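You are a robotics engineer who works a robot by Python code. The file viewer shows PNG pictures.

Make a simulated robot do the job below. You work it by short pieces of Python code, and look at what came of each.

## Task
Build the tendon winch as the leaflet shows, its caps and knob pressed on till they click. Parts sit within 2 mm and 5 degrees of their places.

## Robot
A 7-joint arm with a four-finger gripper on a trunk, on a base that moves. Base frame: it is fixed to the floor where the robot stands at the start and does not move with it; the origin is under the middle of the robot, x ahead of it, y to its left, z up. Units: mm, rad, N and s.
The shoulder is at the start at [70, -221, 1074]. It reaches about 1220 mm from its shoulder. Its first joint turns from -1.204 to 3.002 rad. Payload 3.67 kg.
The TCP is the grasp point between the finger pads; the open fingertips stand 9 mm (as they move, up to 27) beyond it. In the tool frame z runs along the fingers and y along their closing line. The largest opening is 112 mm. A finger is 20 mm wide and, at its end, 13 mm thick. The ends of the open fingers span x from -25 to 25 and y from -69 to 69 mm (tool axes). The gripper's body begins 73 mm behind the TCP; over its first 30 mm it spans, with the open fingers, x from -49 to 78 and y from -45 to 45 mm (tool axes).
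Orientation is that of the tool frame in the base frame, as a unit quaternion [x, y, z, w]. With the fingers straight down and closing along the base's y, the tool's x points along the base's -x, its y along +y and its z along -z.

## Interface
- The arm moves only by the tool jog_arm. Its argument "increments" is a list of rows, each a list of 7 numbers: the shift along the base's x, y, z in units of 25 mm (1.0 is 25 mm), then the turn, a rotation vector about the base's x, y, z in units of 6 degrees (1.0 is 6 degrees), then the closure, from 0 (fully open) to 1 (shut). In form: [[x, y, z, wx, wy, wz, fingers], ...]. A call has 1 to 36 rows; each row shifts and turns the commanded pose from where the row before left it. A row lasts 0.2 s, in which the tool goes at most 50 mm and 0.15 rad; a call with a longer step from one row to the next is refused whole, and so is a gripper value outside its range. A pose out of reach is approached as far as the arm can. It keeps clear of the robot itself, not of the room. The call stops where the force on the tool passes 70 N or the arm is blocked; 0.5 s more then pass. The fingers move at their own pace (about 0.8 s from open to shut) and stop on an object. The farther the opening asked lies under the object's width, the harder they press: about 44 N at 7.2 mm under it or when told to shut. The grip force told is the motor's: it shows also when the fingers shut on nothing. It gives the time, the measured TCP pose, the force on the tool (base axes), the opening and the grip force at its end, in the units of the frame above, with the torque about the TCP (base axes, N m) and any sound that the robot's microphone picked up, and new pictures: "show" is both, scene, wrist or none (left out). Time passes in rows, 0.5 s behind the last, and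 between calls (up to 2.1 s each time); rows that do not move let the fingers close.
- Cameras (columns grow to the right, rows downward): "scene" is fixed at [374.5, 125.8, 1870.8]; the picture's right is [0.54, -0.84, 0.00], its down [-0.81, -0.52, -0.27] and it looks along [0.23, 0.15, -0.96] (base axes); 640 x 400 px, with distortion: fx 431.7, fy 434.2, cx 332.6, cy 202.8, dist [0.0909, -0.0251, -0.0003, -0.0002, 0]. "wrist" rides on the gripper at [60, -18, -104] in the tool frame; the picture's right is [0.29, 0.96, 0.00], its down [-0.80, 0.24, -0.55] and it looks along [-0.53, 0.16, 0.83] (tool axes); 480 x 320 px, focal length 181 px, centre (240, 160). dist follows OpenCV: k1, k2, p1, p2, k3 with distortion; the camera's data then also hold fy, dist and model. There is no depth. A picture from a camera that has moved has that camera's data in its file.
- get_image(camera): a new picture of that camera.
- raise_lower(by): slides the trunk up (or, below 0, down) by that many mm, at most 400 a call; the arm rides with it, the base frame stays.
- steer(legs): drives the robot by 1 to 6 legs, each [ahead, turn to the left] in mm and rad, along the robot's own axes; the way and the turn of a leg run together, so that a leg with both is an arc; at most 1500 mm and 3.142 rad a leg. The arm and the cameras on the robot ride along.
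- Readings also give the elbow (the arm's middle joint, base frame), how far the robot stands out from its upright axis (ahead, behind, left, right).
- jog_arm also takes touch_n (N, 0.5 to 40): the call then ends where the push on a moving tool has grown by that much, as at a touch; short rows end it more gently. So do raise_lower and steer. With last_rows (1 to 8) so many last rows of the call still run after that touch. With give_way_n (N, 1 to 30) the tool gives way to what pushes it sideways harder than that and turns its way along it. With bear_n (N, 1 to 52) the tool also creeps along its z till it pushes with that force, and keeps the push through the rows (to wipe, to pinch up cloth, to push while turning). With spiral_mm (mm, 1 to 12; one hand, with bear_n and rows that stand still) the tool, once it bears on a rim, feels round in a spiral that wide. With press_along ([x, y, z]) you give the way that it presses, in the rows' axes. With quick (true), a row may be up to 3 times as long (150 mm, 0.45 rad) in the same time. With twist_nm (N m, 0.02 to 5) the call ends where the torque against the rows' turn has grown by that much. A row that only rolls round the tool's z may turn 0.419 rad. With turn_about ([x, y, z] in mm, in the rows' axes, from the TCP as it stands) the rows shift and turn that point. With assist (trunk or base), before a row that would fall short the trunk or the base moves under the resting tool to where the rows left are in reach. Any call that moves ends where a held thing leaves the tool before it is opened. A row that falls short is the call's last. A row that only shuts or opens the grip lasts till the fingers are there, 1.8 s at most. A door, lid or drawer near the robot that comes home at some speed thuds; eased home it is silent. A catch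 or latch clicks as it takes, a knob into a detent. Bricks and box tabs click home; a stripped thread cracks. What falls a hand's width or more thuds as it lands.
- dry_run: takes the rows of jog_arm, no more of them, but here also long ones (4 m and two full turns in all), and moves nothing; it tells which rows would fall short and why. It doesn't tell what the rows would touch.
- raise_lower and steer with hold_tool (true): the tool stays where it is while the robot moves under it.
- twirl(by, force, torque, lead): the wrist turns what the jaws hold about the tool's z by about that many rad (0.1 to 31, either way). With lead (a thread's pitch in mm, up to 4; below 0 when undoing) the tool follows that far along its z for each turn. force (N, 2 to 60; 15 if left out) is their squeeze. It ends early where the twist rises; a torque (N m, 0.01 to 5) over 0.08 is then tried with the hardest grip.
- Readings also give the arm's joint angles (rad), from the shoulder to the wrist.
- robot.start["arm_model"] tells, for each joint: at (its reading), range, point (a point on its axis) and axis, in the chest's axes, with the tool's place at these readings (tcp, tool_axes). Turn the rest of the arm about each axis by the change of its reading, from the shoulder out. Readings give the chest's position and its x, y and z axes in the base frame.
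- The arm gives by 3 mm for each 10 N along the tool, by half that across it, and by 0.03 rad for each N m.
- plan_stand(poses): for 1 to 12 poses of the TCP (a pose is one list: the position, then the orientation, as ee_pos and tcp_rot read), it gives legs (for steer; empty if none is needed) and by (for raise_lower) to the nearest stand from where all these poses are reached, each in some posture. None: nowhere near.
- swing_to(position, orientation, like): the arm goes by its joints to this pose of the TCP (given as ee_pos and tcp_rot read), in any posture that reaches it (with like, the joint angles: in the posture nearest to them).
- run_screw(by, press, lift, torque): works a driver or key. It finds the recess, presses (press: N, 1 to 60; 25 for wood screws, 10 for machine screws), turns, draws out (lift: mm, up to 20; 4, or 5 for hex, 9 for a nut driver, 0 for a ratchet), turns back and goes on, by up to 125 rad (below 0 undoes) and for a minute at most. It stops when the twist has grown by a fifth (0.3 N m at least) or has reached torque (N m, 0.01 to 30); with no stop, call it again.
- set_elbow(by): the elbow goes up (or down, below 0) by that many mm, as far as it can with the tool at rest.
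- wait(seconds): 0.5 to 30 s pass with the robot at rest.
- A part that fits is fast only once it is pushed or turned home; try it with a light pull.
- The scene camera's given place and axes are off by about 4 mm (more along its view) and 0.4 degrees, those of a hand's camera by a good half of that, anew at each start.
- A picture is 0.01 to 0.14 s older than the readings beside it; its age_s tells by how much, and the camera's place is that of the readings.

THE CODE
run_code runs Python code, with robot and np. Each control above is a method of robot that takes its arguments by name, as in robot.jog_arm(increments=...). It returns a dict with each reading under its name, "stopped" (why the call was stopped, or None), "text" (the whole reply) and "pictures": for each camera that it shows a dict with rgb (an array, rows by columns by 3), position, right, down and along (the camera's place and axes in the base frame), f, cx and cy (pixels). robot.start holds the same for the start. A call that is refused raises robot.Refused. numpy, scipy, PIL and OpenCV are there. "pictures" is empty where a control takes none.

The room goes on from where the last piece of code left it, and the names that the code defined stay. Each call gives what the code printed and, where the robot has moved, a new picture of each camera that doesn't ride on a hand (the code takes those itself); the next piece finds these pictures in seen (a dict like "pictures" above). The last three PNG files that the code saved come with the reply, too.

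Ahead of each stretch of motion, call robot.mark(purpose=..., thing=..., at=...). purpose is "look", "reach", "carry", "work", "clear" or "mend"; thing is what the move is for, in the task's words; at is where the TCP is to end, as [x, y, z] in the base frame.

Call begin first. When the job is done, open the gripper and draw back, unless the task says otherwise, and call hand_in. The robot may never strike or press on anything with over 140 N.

Request:
begin()

```text
The code runs in /workdir/runs/start0.
t: 0.0
ee_pos: [654.6, -56.9, 1203.2]
tcp_rot: [0.0, 1.0, 0.0, 0.001]
ft_force: [0.2, 0.7, 0.1]
moment: [-0.03, 0.01, 0.02]
opening: 111.9
grasp_force: 0.0
joint angles: [2.92, -0.026, 0.298, 1.74, -0.044, -1.182, 0.312]
elbow: [218.4, -195.9, 1572.7]
trunk travel left (down, up): [-522.0, 318.0]
robot x, y, heading: [-0.2, 1.8, -0.001]
stands out: [714.0, 280.0, 300.0, 300.0]
chest position: [-0.8, -1.5, 1073.8]
chest axes: [[1.0, 0.0, -0.0001], [0.0, 1.0, 0.0002], [0.0001, -0.0002, 1.0]]
at 0 s; pictures: scene
```

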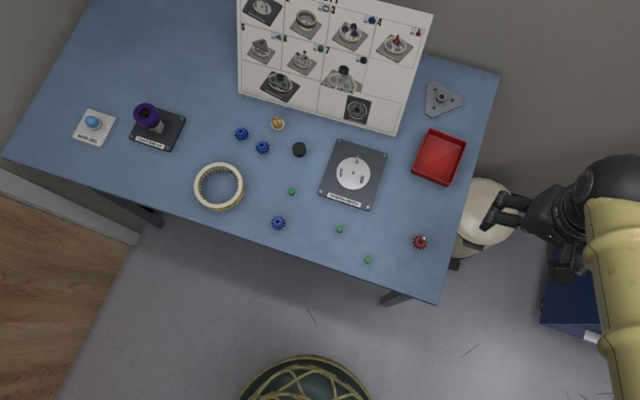

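```python
from PIL import Image
import cv2, json
print({k:(v if k not in('pictures',) else None) for k,v in robot.start.items()})
s=robot.get_image(camera='scene'); w=robot.get_image(camera='wrist')
print(s.keys())
for r in (s,w):
    for k,p in r['pictures'].items():
        print(k,{a:b for a,b in p.items() if a!='rgb'})
S=s['pictures']['scene']; W=w['pictures']['wrist']
Image.fromarray(S['rgb']).resize((1920,1200),Image.LANCZOS).save('s.png')
Image.fromarray(S['rgb'][0:140,225:445]).resize((1540,980),Image.LANCZOS).save('leaf.png')
Image.fromarray(W['rgb']).resize((960,640),Image.LANCZOS).save('w.png')
```

```text
{'stopped': None, 'text': 't: 0.0\nee_pos: [654.6, -56.9, 1203.2]\ntcp_rot: [0.0, 1.0, 0.0, 0.001]\nft_force: [0.2, 0.7, 0.1]\nmoment: [-0.03, 0.01, 0.02]\nopening: 111.9\ngrasp_force: 0.0\njoint angles: [2.92, -0.026, 0.298, 1.74, -0.044, -1.182, 0.312]\nelbow: [218.4, -195.9, 1572.7]\ntrunk travel left (down, up): [-522.0, 318.0]\nrobot x, y, heading: [-0.2, 1.8, -0.001]\nstands out: [714.0, 280.0, 300.0, 300.0]\nchest position: [-0.8, -1.5, 1073.8]\nchest axes: [[1.0, 0.0, -0.0001], [0.0, 1.0, 0.0002], [0.0001, -0.0002, 1.0]]', 't': 0.0, 'ee_pos': [654.6, -56.9, 1203.2], 'tcp_rot': [0.0, 1.0, 0.0, 0.001], 'ft_force': [0.2, 0.7, 0.1], 'moment': [-0.03, 0.01, 0.02], 'opening': 111.9, 'grasp_force': 0.0, 'joint angles': [2.92, -0.026, 0.298, 1.74, -0.044, -1.182, 0.312], 'elbow': [218.4, -195.9, 1572.7], 'trunk travel left (down, up)': [-522.0, 318.0], 'robot x, y, heading': [-0.2, 1.8, -0.001], 'stands out': [714.0, 280.0, 300.0, 300.0], 'chest position': [-0.8, -1.5, 1073.8], 'chest axes': [[1.0, 0.0, -0.0001], [0.0, 1.0, 0.0002], [0.0001, -0.0002, 1.0]], 'pictures': None, 'arm_model': {'at': [2.92046, -0.02583, 0.29793, 1.74062, -0.04363, -1.18229, 0.31294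], 'range': [[-1.15192, 2.96706], [-0.40143, 2.56563], [-2.56563, 2.56563], [0.03491, 2.51327], [-2.86234, 2.86234], [-2.00713, 2.00713], [-3.00197, 3.00197]], 'point': [[69.9, -135.9, 0.1], [69.9, -221.3, 0.1], [104.0, -217.2, 152.3], [217.8, -197.0, 499.4], [366.7, -150.5, 475.0], [654.2, -57.6, 351.4], [654.2, -57.6, 296.4]], 'axis': [[0.0, -1.0, 0.0002], [0.9757, 0.0, -0.2192], [0.2191, 0.026, 0.9754], [-0.2918, 0.9556, 0.0401], [0.8806, 0.2848, -0.3787], [0.3078, -0.9514, 0.0002], [0.0002, -0.0001, -1.0]], 'slides': [False, False, False, False, False, False, False], 'tcp': [654.2, -57.6, 129.9], 'tool_axes': [[-1.0, 0.0001, -0.0002], [0.0001, 1.0, -0.0001], [0.0002, -0.0001, -1.0]]}}
dict_keys(['stopped', 'text', 'taken', 'pictures'])
scene {'position': array([ 374.5,  125.8, 1870.8]), 'right': array([ 0.5384, -0.8427,  0.    ]), 'down': array([-0.8104, -0.5178, -0.2742]), 'along': array([ 0.2311,  0.1477, -0.9617]), 'f': 431.7, 'cx': 332.6, 'cy': 202.8, 'fy': 434.2, 'dist': array([ 0.0909, -0.0251, -0.0003, -0.0002,  0.    ]), 'model': 'radial', 'age_s': 0.021}
wrist {'position': array([ 593.1,  -77.6, 1305.9]), 'right': array([-0.2866,  0.958 , -0.0016]), 'down': array([0.7969, 0.2393, 0.5548]), 'along': array([ 0.5319,  0.1578, -0.832 ]), 'f': 180.7, 'cx': 240.0, 'cy': 160.0, 'age_s': 0.024}
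at 0 s; pictures: s.png, leaf.png, w.png
```

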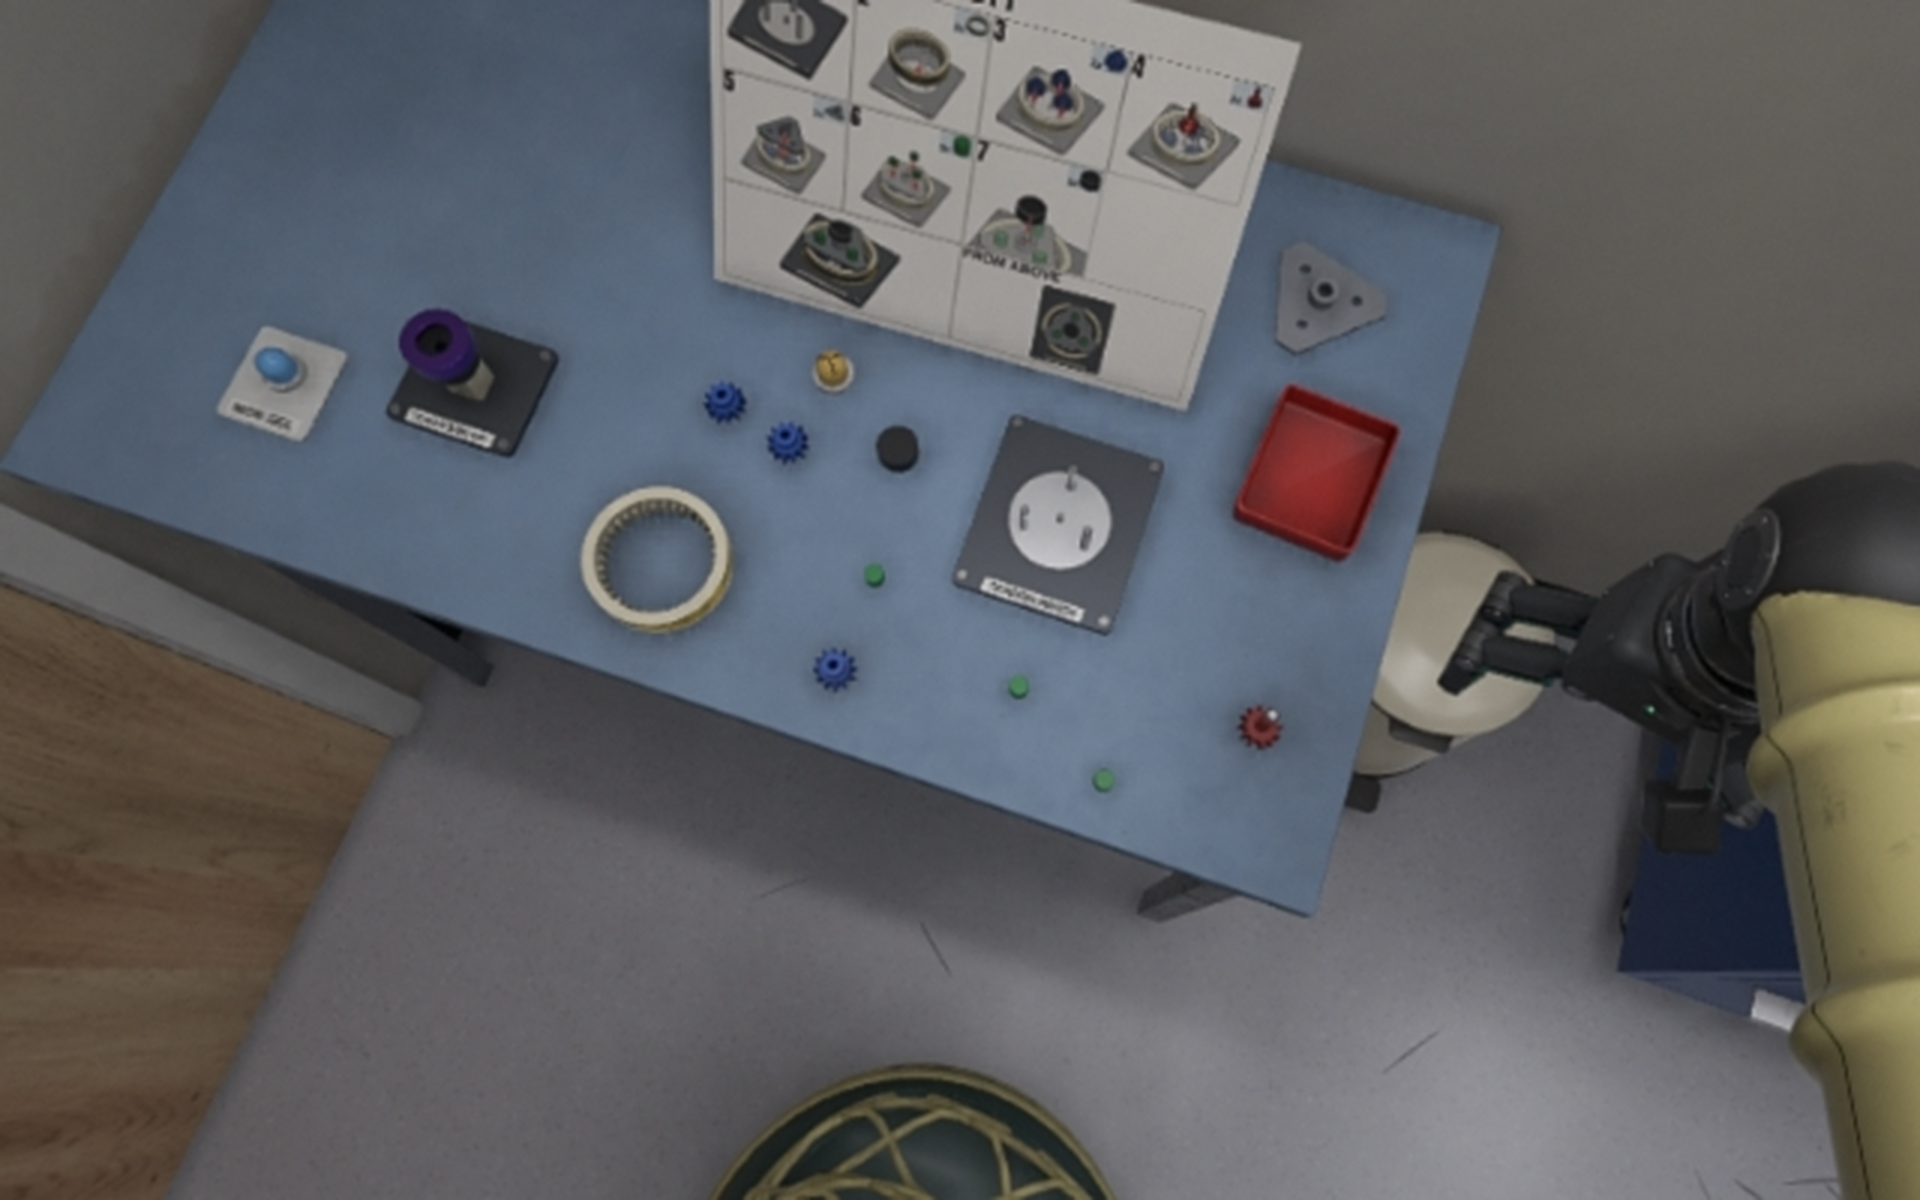

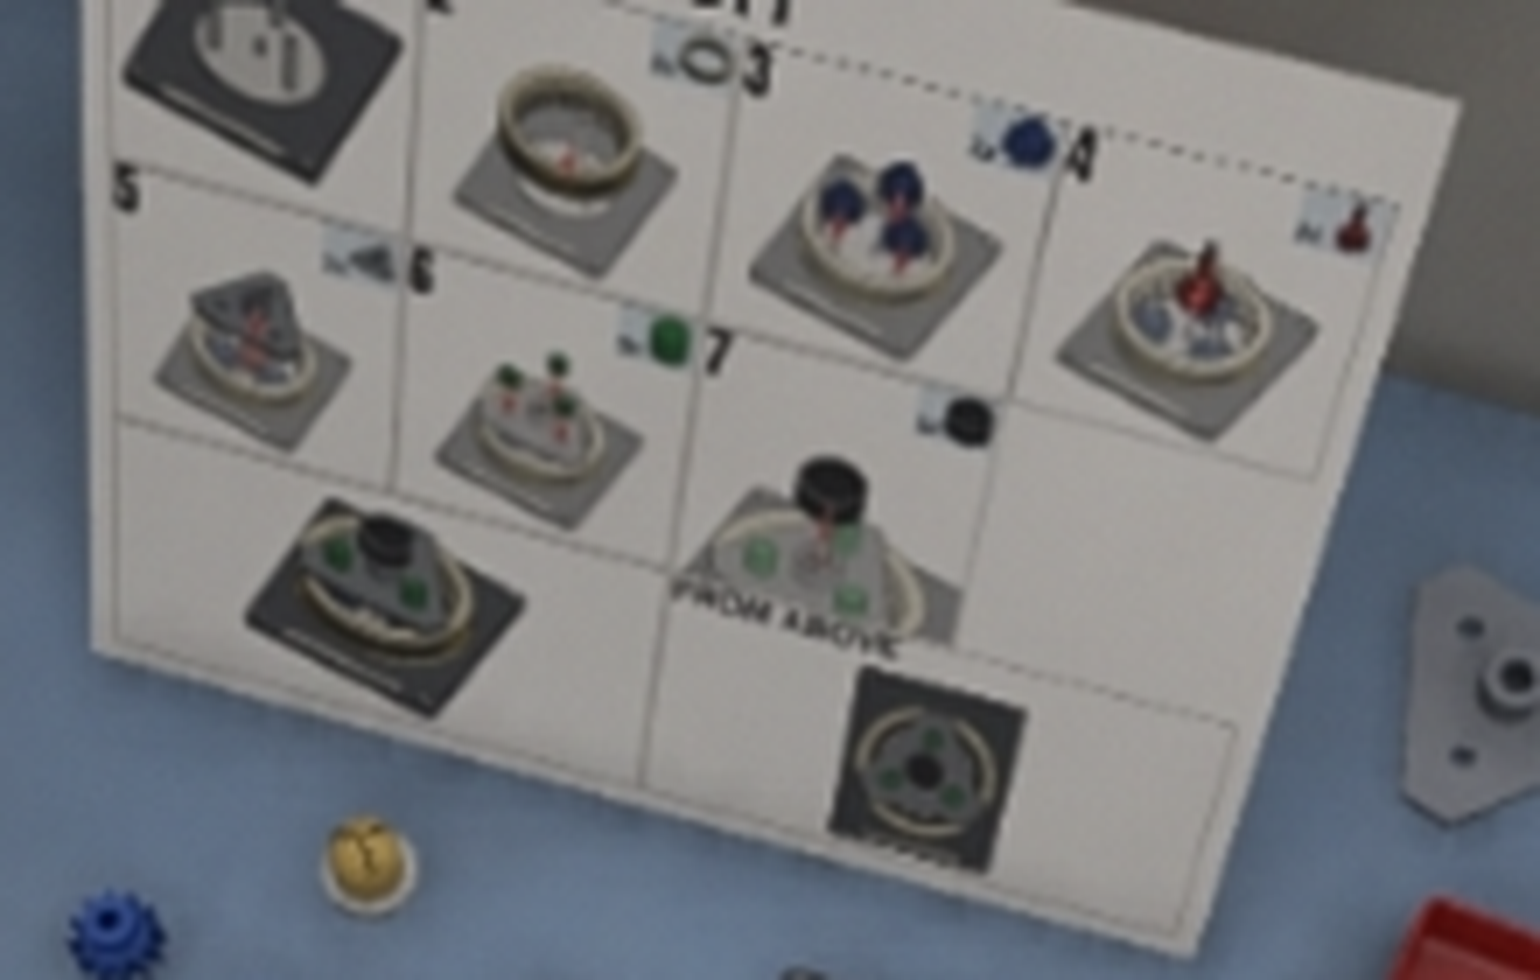

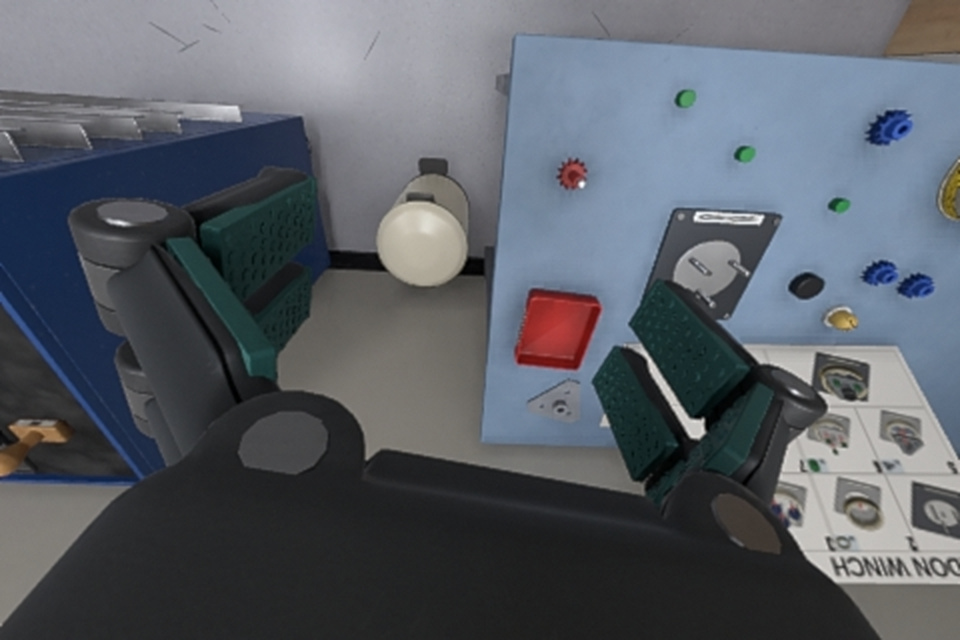

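```python
from scipy.spatial.transform import Rotation as Rot
def grab(cam,n=6):
    ps=[robot.get_image(camera=cam)['pictures'][cam] for _ in range(n)]
    p=dict(ps[-1]); p['rgb']=np.mean([q['rgb'].astype(float) for q in ps],0)
    return p
def ray(p,u,v):
    if 'dist' in p:
        K=np.array([[p['f'],0,p['cx']],[0,p['fy'],p['cy']],[0,0,1]])
        x,y=cv2.undistortPoints(np.array([[[u,v]]],float),K,np.array(p['dist'],float))[0,0]
    else: x,y=(u-p['cx'])/p['f'],(v-p['cy'])/p['f']
    d=np.array(p['right'])*x+np.array(p['down'])*y+np.array(p['along'])
    return np.array(p['position'],float),d/np.linalg.norm(d)
def onz(p,u,v,z):
    o,d=ray(p,u,v); return o+d*(z-o[2])/d[2]
def proj(p,X):
    X=np.atleast_2d(X)-p['position']
    z=X@p['along']; x=X@p['right']/z; y=X@p['down']/z
    if 'dist' in p:
        k1,k2,p1,p2,k3=p['dist']; r2=x*x+y*y; c=1+k1*r2+k2*r2*r2+k3*r2**3
        x,y=x*c+2*p1*x*y+p2*(r2+2*x*x), y*c+p1*(r2+2*y*y)+2*p2*x*y
    return np.stack([p['cx']+p['f']*x,p['cy']+p.get('fy',p['f'])*y],1)
def tri(obs):
    A=np.zeros((3,3));b=np.zeros(3);rs=[ray(*o) for o in obs]
    for o,d in rs:
        M=np.eye(3)-np.outer(d,d);A+=M;b+=M@o
    X=np.linalg.solve(A,b)
    return X,[np.linalg.norm(np.cross(X-o,d)) for o,d in rs]
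def crop(p,u0,v0,u1,v1,k,name,grid=10,gain=1.0,pts=None,gamma=1.0):
    im=np.clip(255*(p['rgb'][v0:v1,u0:u1]/255.)**gamma*gain,0,255).astype(np.uint8)
    im=cv2.resize(im,None,fx=k,fy=k,interpolation=cv2.INTER_CUBIC)
    if grid:
        for u in range((u0//grid+1)*grid,u1,grid):
            X=int((u-u0+.5)*k); cv2.line(im,(X,0),(X,8),(255,255,0),1); cv2.putText(im,str(u),(X-12,22),0,.4,(255,255,0),1)
        for v in range((v0//grid+1)*grid,v1,grid):
            Y=int((v-v0+.5)*k); cv2.line(im,(0,Y),(8,Y),(255,255,0),1); cv2.putText(im,str(v),(10,Y+4),0,.4,(255,255,0),1)
    if pts is not None:
        for u,v in pts:
            if np.isfinite(u) and abs(u)<5000 and abs(v)<5000: cv2.circle(im,(int(round((u-u0+.5)*k-.5)),int(round((v-v0+.5)*k-.5))),1,(255,0,255),-1)
    if name: Image.fromarray(im).save(name)
    return im
S0=grab('scene',12); W0=grab('wrist',8)
crop(S0,310,125,400,220,12,'a.png'); crop(S0,185,105,315,240,8,'b.png'); crop(W0,260,30,480,220,6,'c.png')
for n,a,b in [('corner',(436.5,304.7),(258,17)),('cornerfar',(499.5,75.7),(241,221)),('cap1',(367.5,259.5),(342.5,49)),('cap2',(339,228.5),(372,76.7)),('cap3',(291,191.3),(419.3,102.3)),('knob',(298.7,149),(403,142.5)),('sun',(419.6,242),(286,87)),('suntop',(423.7,238.3),(290.5,91.7))]:
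    print(n,*tri([(S0,*a),(W0,*b)]))
```

```text
corner [546.78776847 -52.06121484 829.9282791 ] [np.float64(2.1145002430196147), np.float64(2.114500243019628)]
cornerfar [1147.97283707   95.71673693  854.07652545] [np.float64(4.679330413799457), np.float64(4.679330413799615)]
cap1 [546.88690219 138.02084546 849.9555191 ] [np.float64(0.5694229092075521), np.float64(0.5694229092074891)]
cap2 [574.15909992 235.01277767 850.22053871] [np.float64(0.20775674659556112), np.float64(0.2077567465958008)]
cap3 [589.31369352 384.74296707 852.687461  ] [np.float64(0.7274301206394858), np.float64(0.7274301206396483)]
knob [692.08121684 430.23579506 854.46419793] [np.float64(0.842867042344091), np.float64(0.8428670423441832)]
sun [652.26627571  55.30371714 844.47555624] [np.float64(0.7140830532539686), np.float64(0.7140830532538066)]
suntop [651.99735858  54.97032044 892.49469403] [np.float64(0.8854002117074635), np.float64(0.8854002117074171)]
at 0 s; pictures: a.png, b.png, c.png
```

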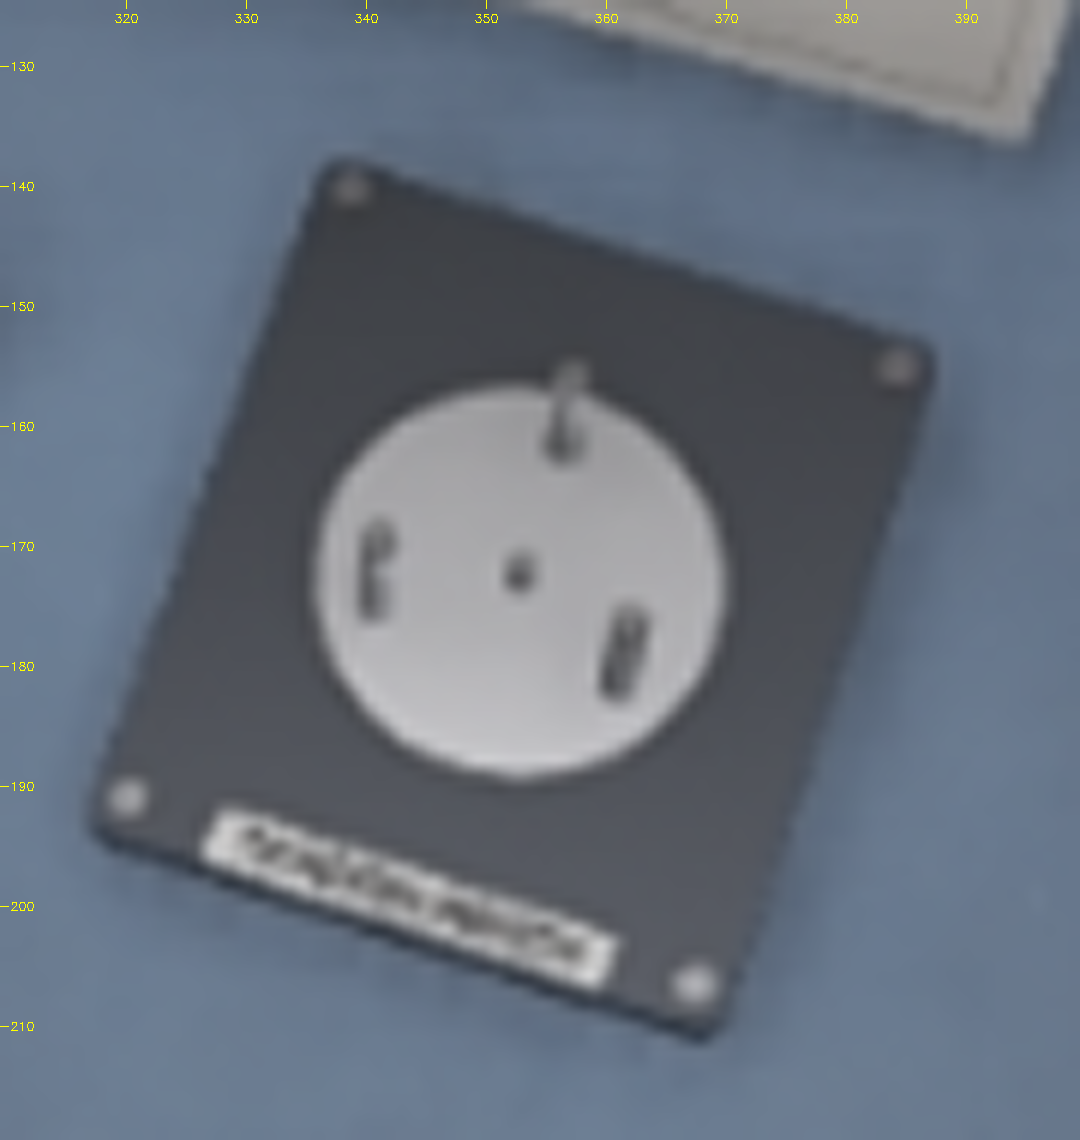

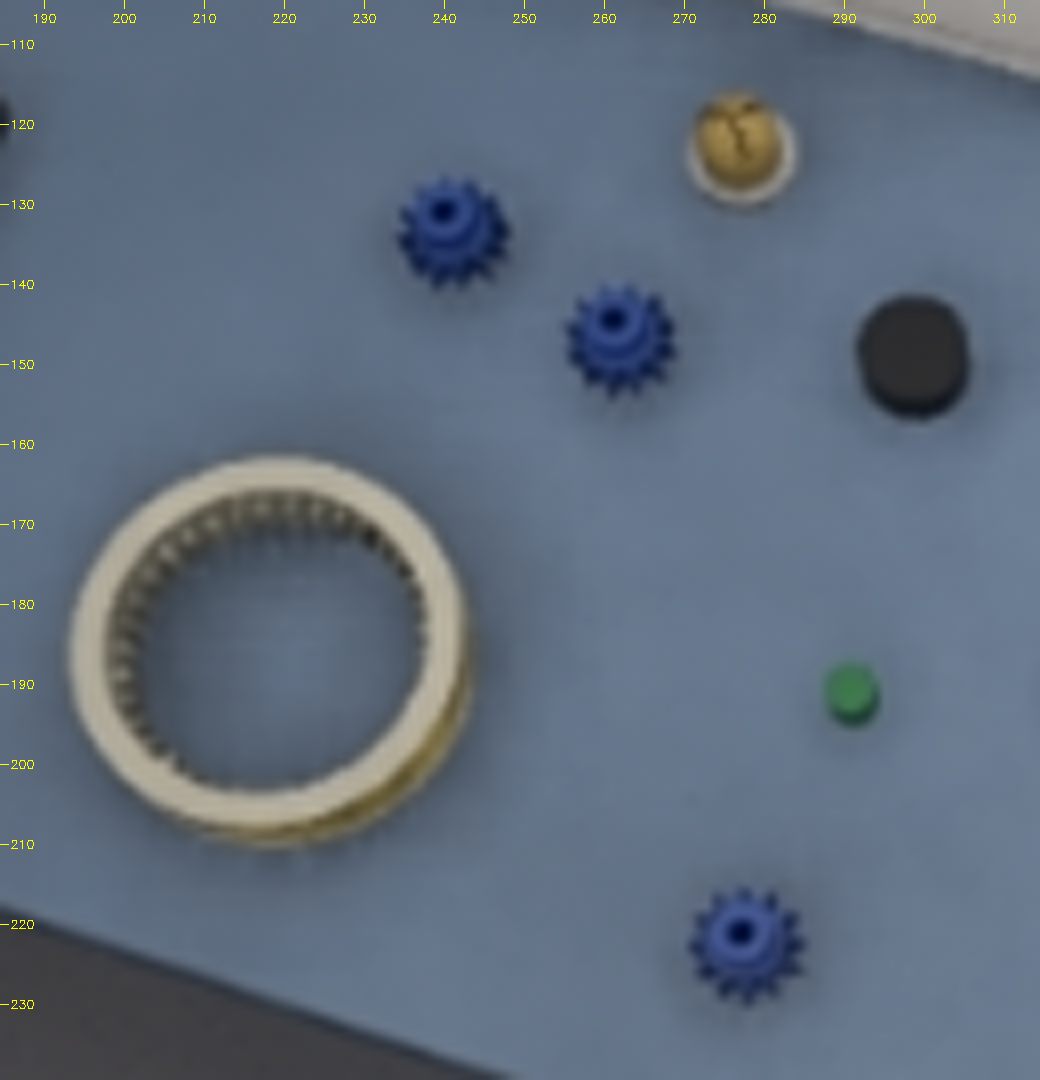

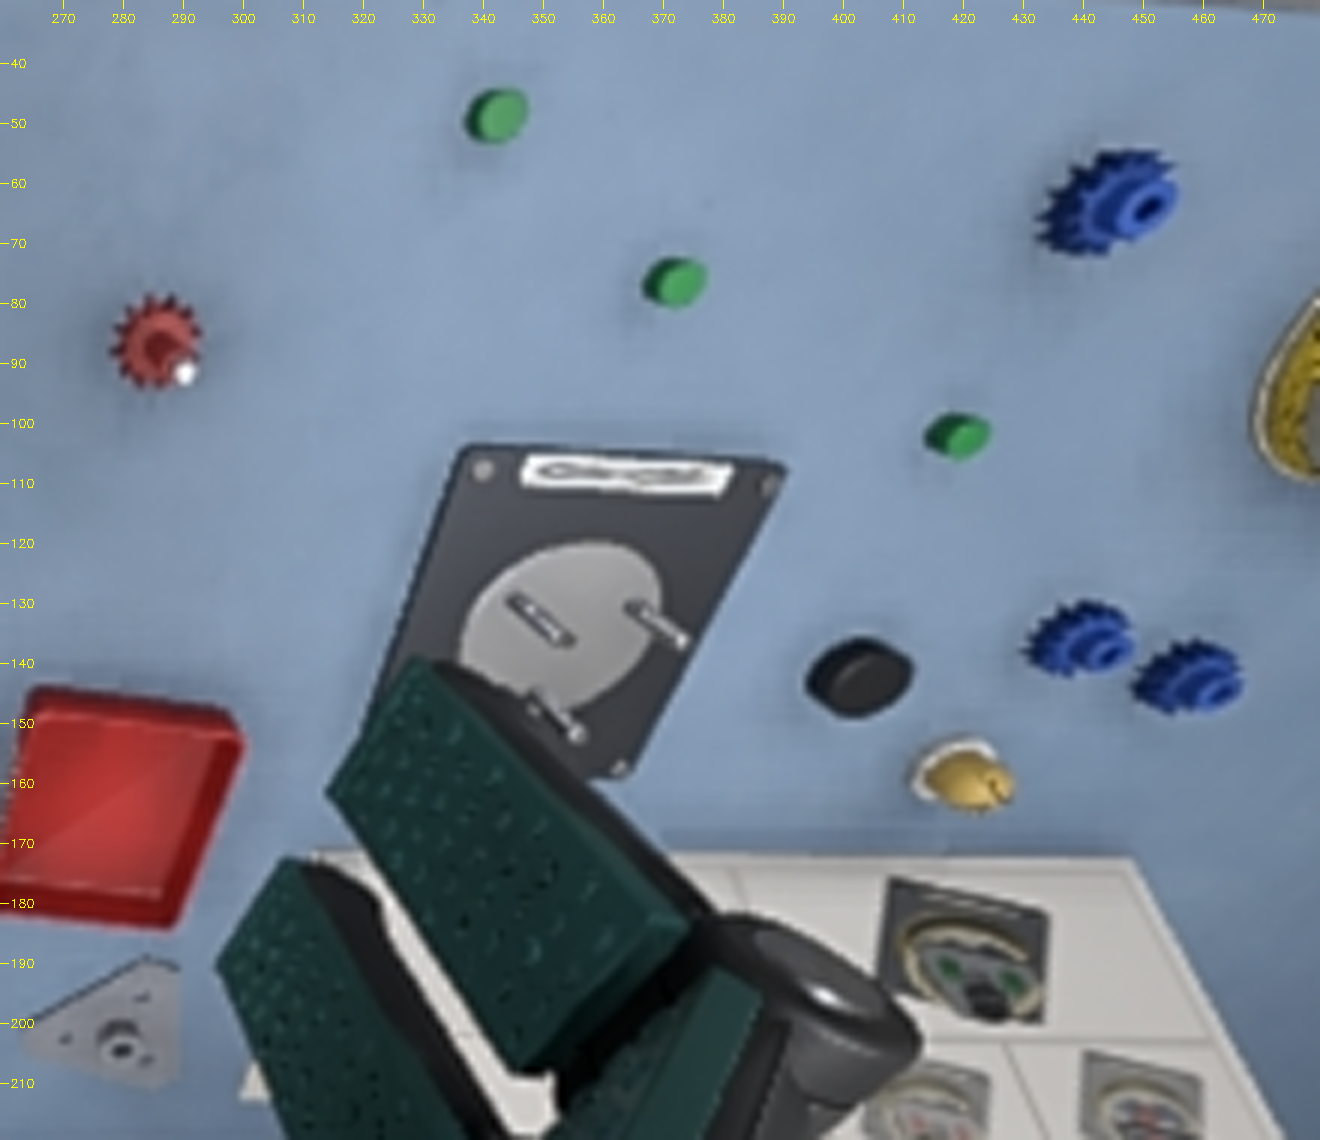

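```python
def ortho(p,x0,x1,y0,y1,z,k,name,grid=20,gain=1.,pts=None,gamma=1.):
    # up = +x, left = +y
    H=int((x1-x0)*k);Wd=int((y1-y0)*k)
    xs=x1-(np.arange(H)+.5)/k; ys=y1-(np.arange(Wd)+.5)/k
    X,Y=np.meshgrid(xs,ys,indexing='ij')
    P=np.stack([X.ravel(),Y.ravel(),np.full(X.size,z)],1)
    uv=proj(p,P)
    uv[(P-p['position'])@p['along']<=0]=-10
    uv=uv.reshape(H,Wd,2).astype(np.float32)
    im=cv2.remap(p['rgb'].astype(np.float32),uv[...,0],uv[...,1],cv2.INTER_CUBIC)
    raw=im.copy()
    im=np.clip(255*(np.clip(im,0,255)/255)**gamma*gain,0,255).astype(np.uint8)
    if grid:
        for x in range((int(x0)//grid+1)*grid,int(x1),grid):
            r=int((x1-x)*k); cv2.line(im,(0,r),(8,r),(255,255,0),1); cv2.putText(im,str(x),(10,r+4),0,.4,(255,255,0),1)
        for y in range((int(y0)//grid+1)*grid,int(y1),grid):
            c=int((y1-y)*k); cv2.line(im,(c,0),(c,8),(255,255,0),1); cv2.putText(im,str(y),(c-12,22),0,.4,(255,255,0),1)
    if pts is not None:
        for q in pts: cv2.circle(im,(int((y1-q[1])*k),int((x1-q[0])*k)),1,(255,0,255),-1)
    if name: Image.fromarray(im).save(name)
    return im
ortho(S0,300,1200,-100,1100,845,1.3,'a.png',50)
for n,a,b in [('pinA',(361.9,176.2),(353.8,135.7)),('pinB',(341,169),(373.2,136)),('pinC',(357.2,155.8),(355.7,151.7)),('scr1',(367.3,206.5),(339.9,107.8)),('scr2',(320.1,190.9),(387.7,110.2)),('scr3',(338.7,140.1),(362.7,157.2)),('pl1',(277.1,221),(450.6,64)),('pl2',(261.2,144.3),(444,138.3)),('pl3',(239.9,130.8),(462.4,144.3)),('plate',(441.2,96.3),(279.7,204.2))]:
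    print(n,*tri([(S0,*a),(W0,*b)]))
crop(S0,405,65,480,130,14,'b.png')
crop(S0,395,220,445,265,16,'c.png')
```

```text
pinA [702.89193399 252.14253479 894.9953218 ] [np.float64(0.7622143829976202), np.float64(0.7622143829978294)]
pinB [692.1076719  304.84792763 889.27779106] [np.float64(0.3233620487939026), np.float64(0.32336204879398417)]
pinC [742.79965182 289.57899714 890.88362168] [np.float64(0.9632197694600959), np.float64(0.9632197694601943)]
scr1 [658.28560245 205.98571369 850.01123664] [np.float64(0.5851235190110502), np.float64(0.5851235190108602)]
scr2 [628.64866347 324.77600044 852.13546006] [np.float64(0.36474981286110697), np.float64(0.36474981286115654)]
scr3 [768.94611807 359.01218533 848.97860004] [np.float64(0.5172254383184898), np.float64(0.5172254383184635)]
pl1 [506.06703211 366.75143576 868.92923998] [np.float64(0.31649160673488724), np.float64(0.3164916067349868)]
pl2 [647.55133332 512.23851474 866.98563159] [np.float64(0.4680572049113975), np.float64(0.4680572049113472)]
pl3 [647.99603734 578.00795558 866.50585165] [np.float64(0.1483454766132025), np.float64(0.14834547661309555)]
plate [1012.490541    195.82156157  860.81978646] [np.float64(3.9741950669849437), np.float64(3.9741950669847506)]
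at 0 s; pictures: a.png, b.png, c.png
```

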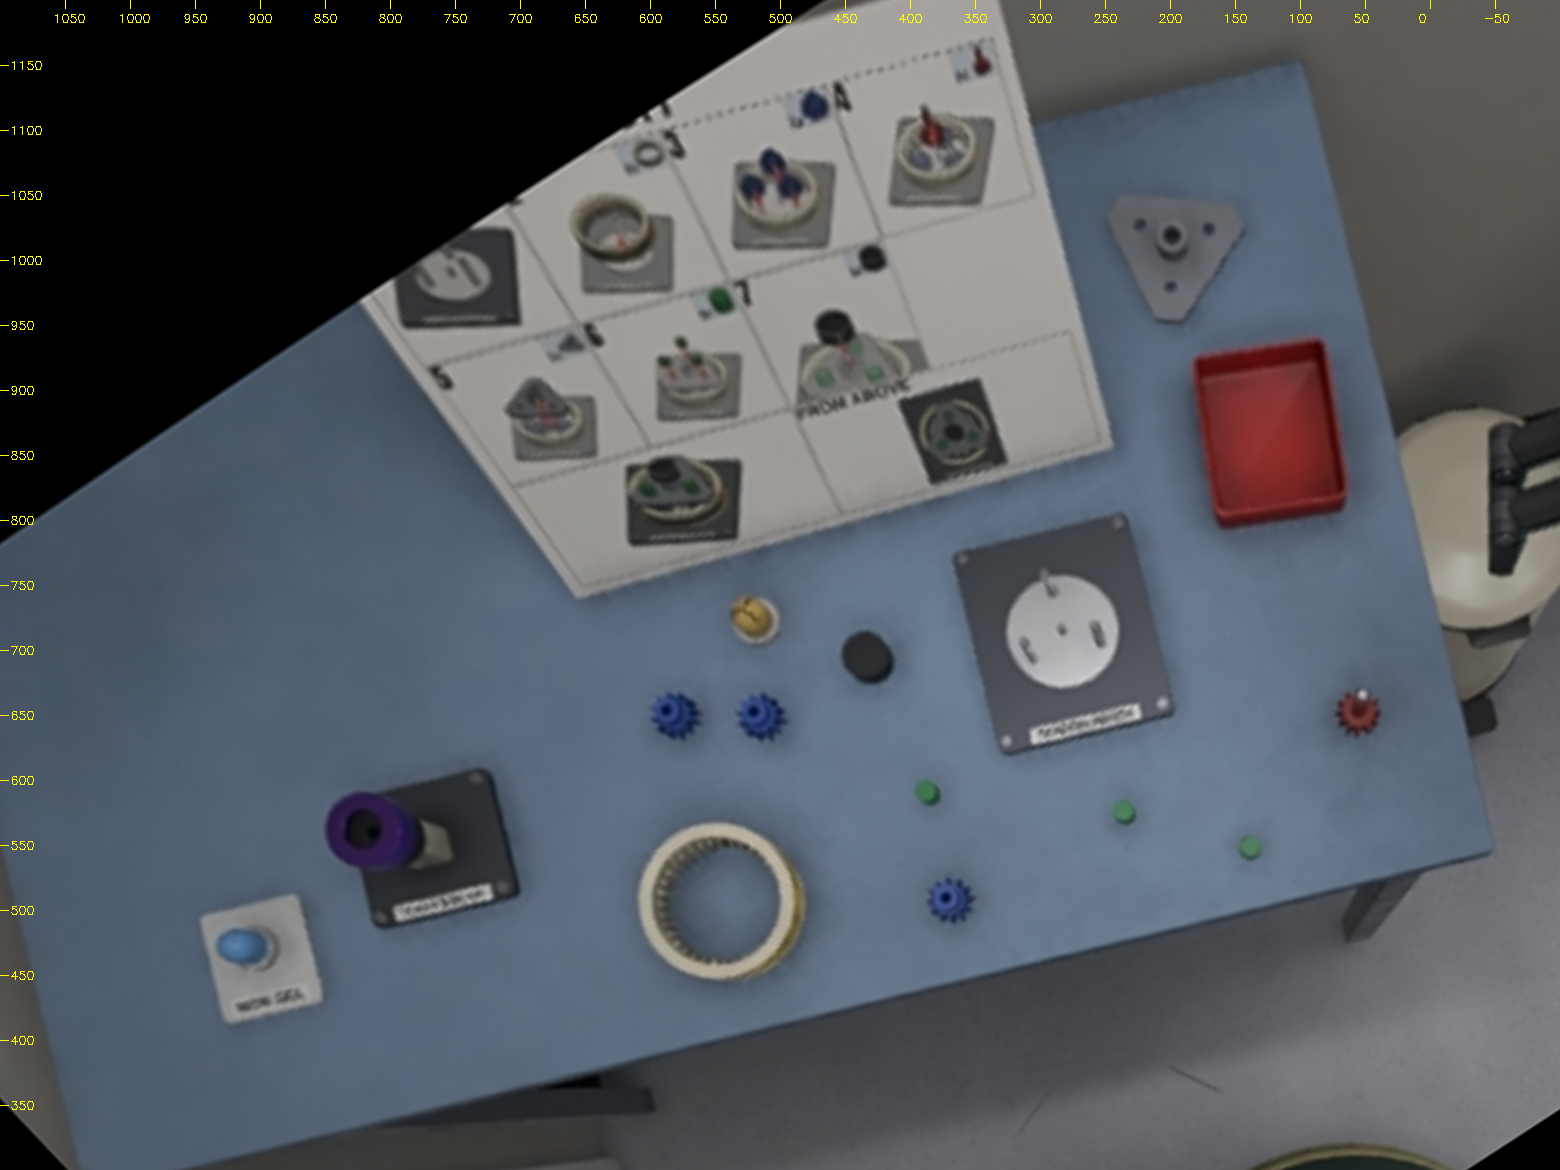

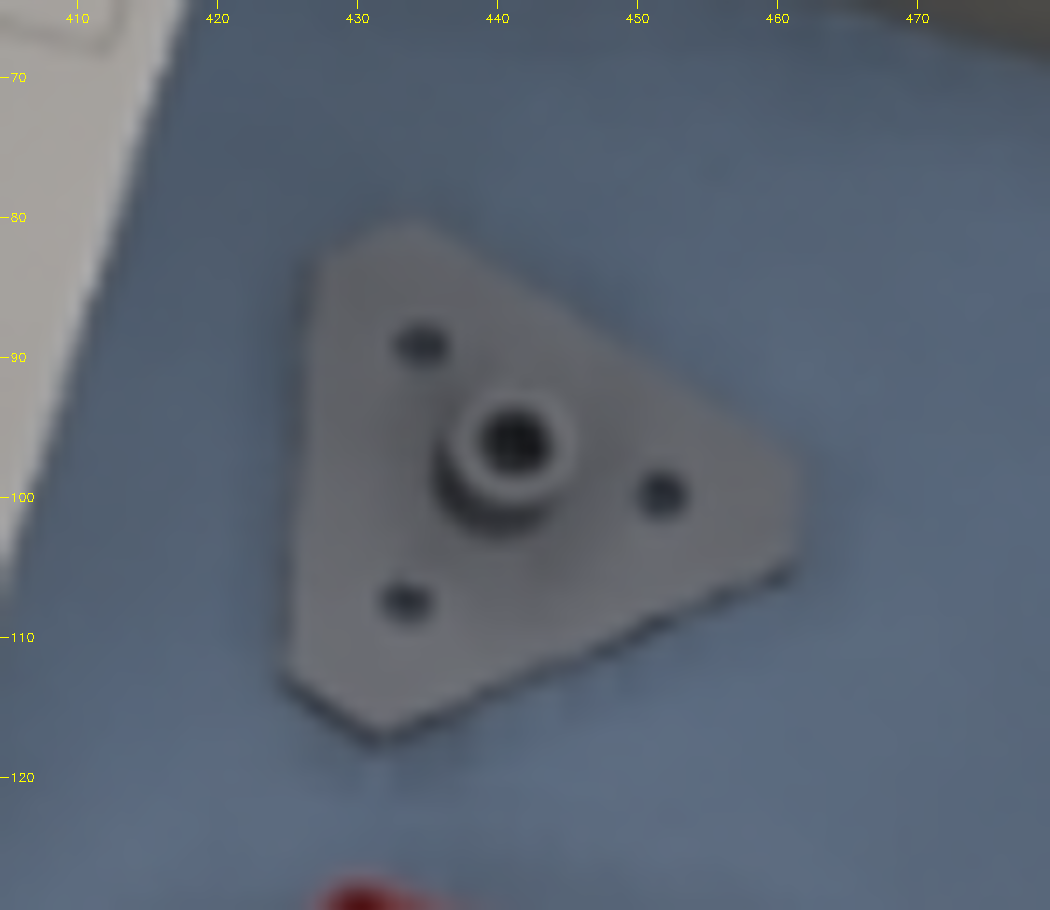

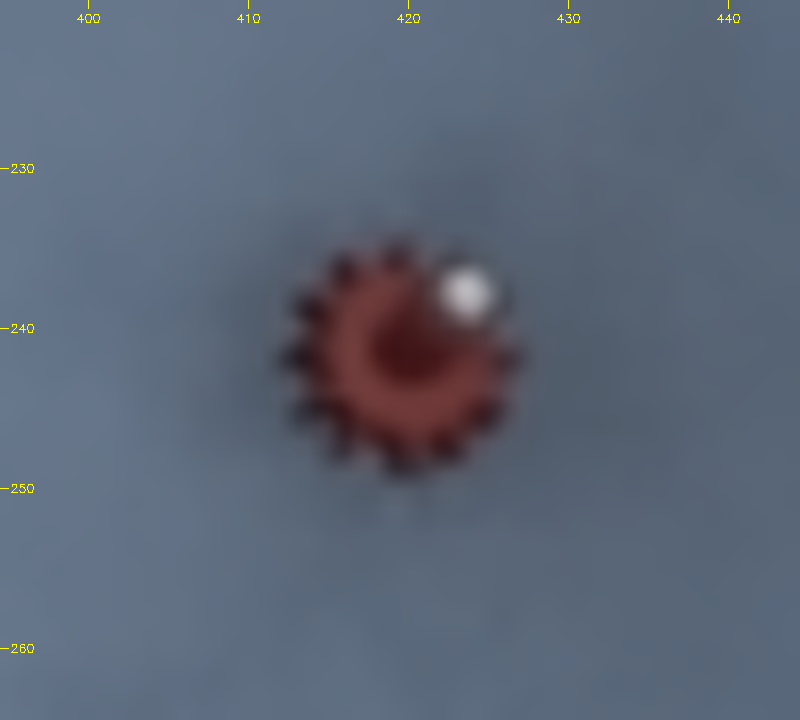

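```python
R0=Rot.from_quat([0,1,0,0])
def Q(yaw): return (Rot.from_euler('z',yaw,degrees=True)*R0)
for z in (900,950,1000,1050,1100):
    P=onz(S0,433,14.3,z); print(z,P,(P[:2]-[857,245])@[-0.27,0.963])
poses=[[505,590,870,0],[506,367,880,0],[648,578,880,60],[652,55,890,0],[1014,197,870,15],[1014,197,980,15],[547,138,865,0],[713,282,880,0],[713,282,1000,0]]
PP=[list(p[:3])+list(Q(p[3]).as_quat()) for p in poses]
r=robot.plan_stand(poses=PP); print(r['text'])
crop(W0,0,60,240,240,6,'a.png',gamma=.6); crop(W0,270,120,450,290,7,'b.png',gamma=.6)
im=crop(W0,370,165,480,300,9,None,grid=0); Image.fromarray(im[::-1,::-1]).save('c.png')
```

```text
900 [1177.27123628  327.84857298  900.        ] -6.690058013229754
950 [1135.92537533  317.4422806   950.        ] -5.547935124208889
1000 [1094.57951437  307.03598821 1000.        ] -4.405812235187982
1050 [1053.23365342  296.62969582 1050.        ] -3.263689346167115
1100 [1011.88779247  286.22340344 1100.        ] -2.121566457146193
legs: [[0.0, 0.785], [106.1, 0.0], [0.0, -0.262]]
by: 100.0
at 0 s; pictures: scene, a.png, b.png, c.png
```

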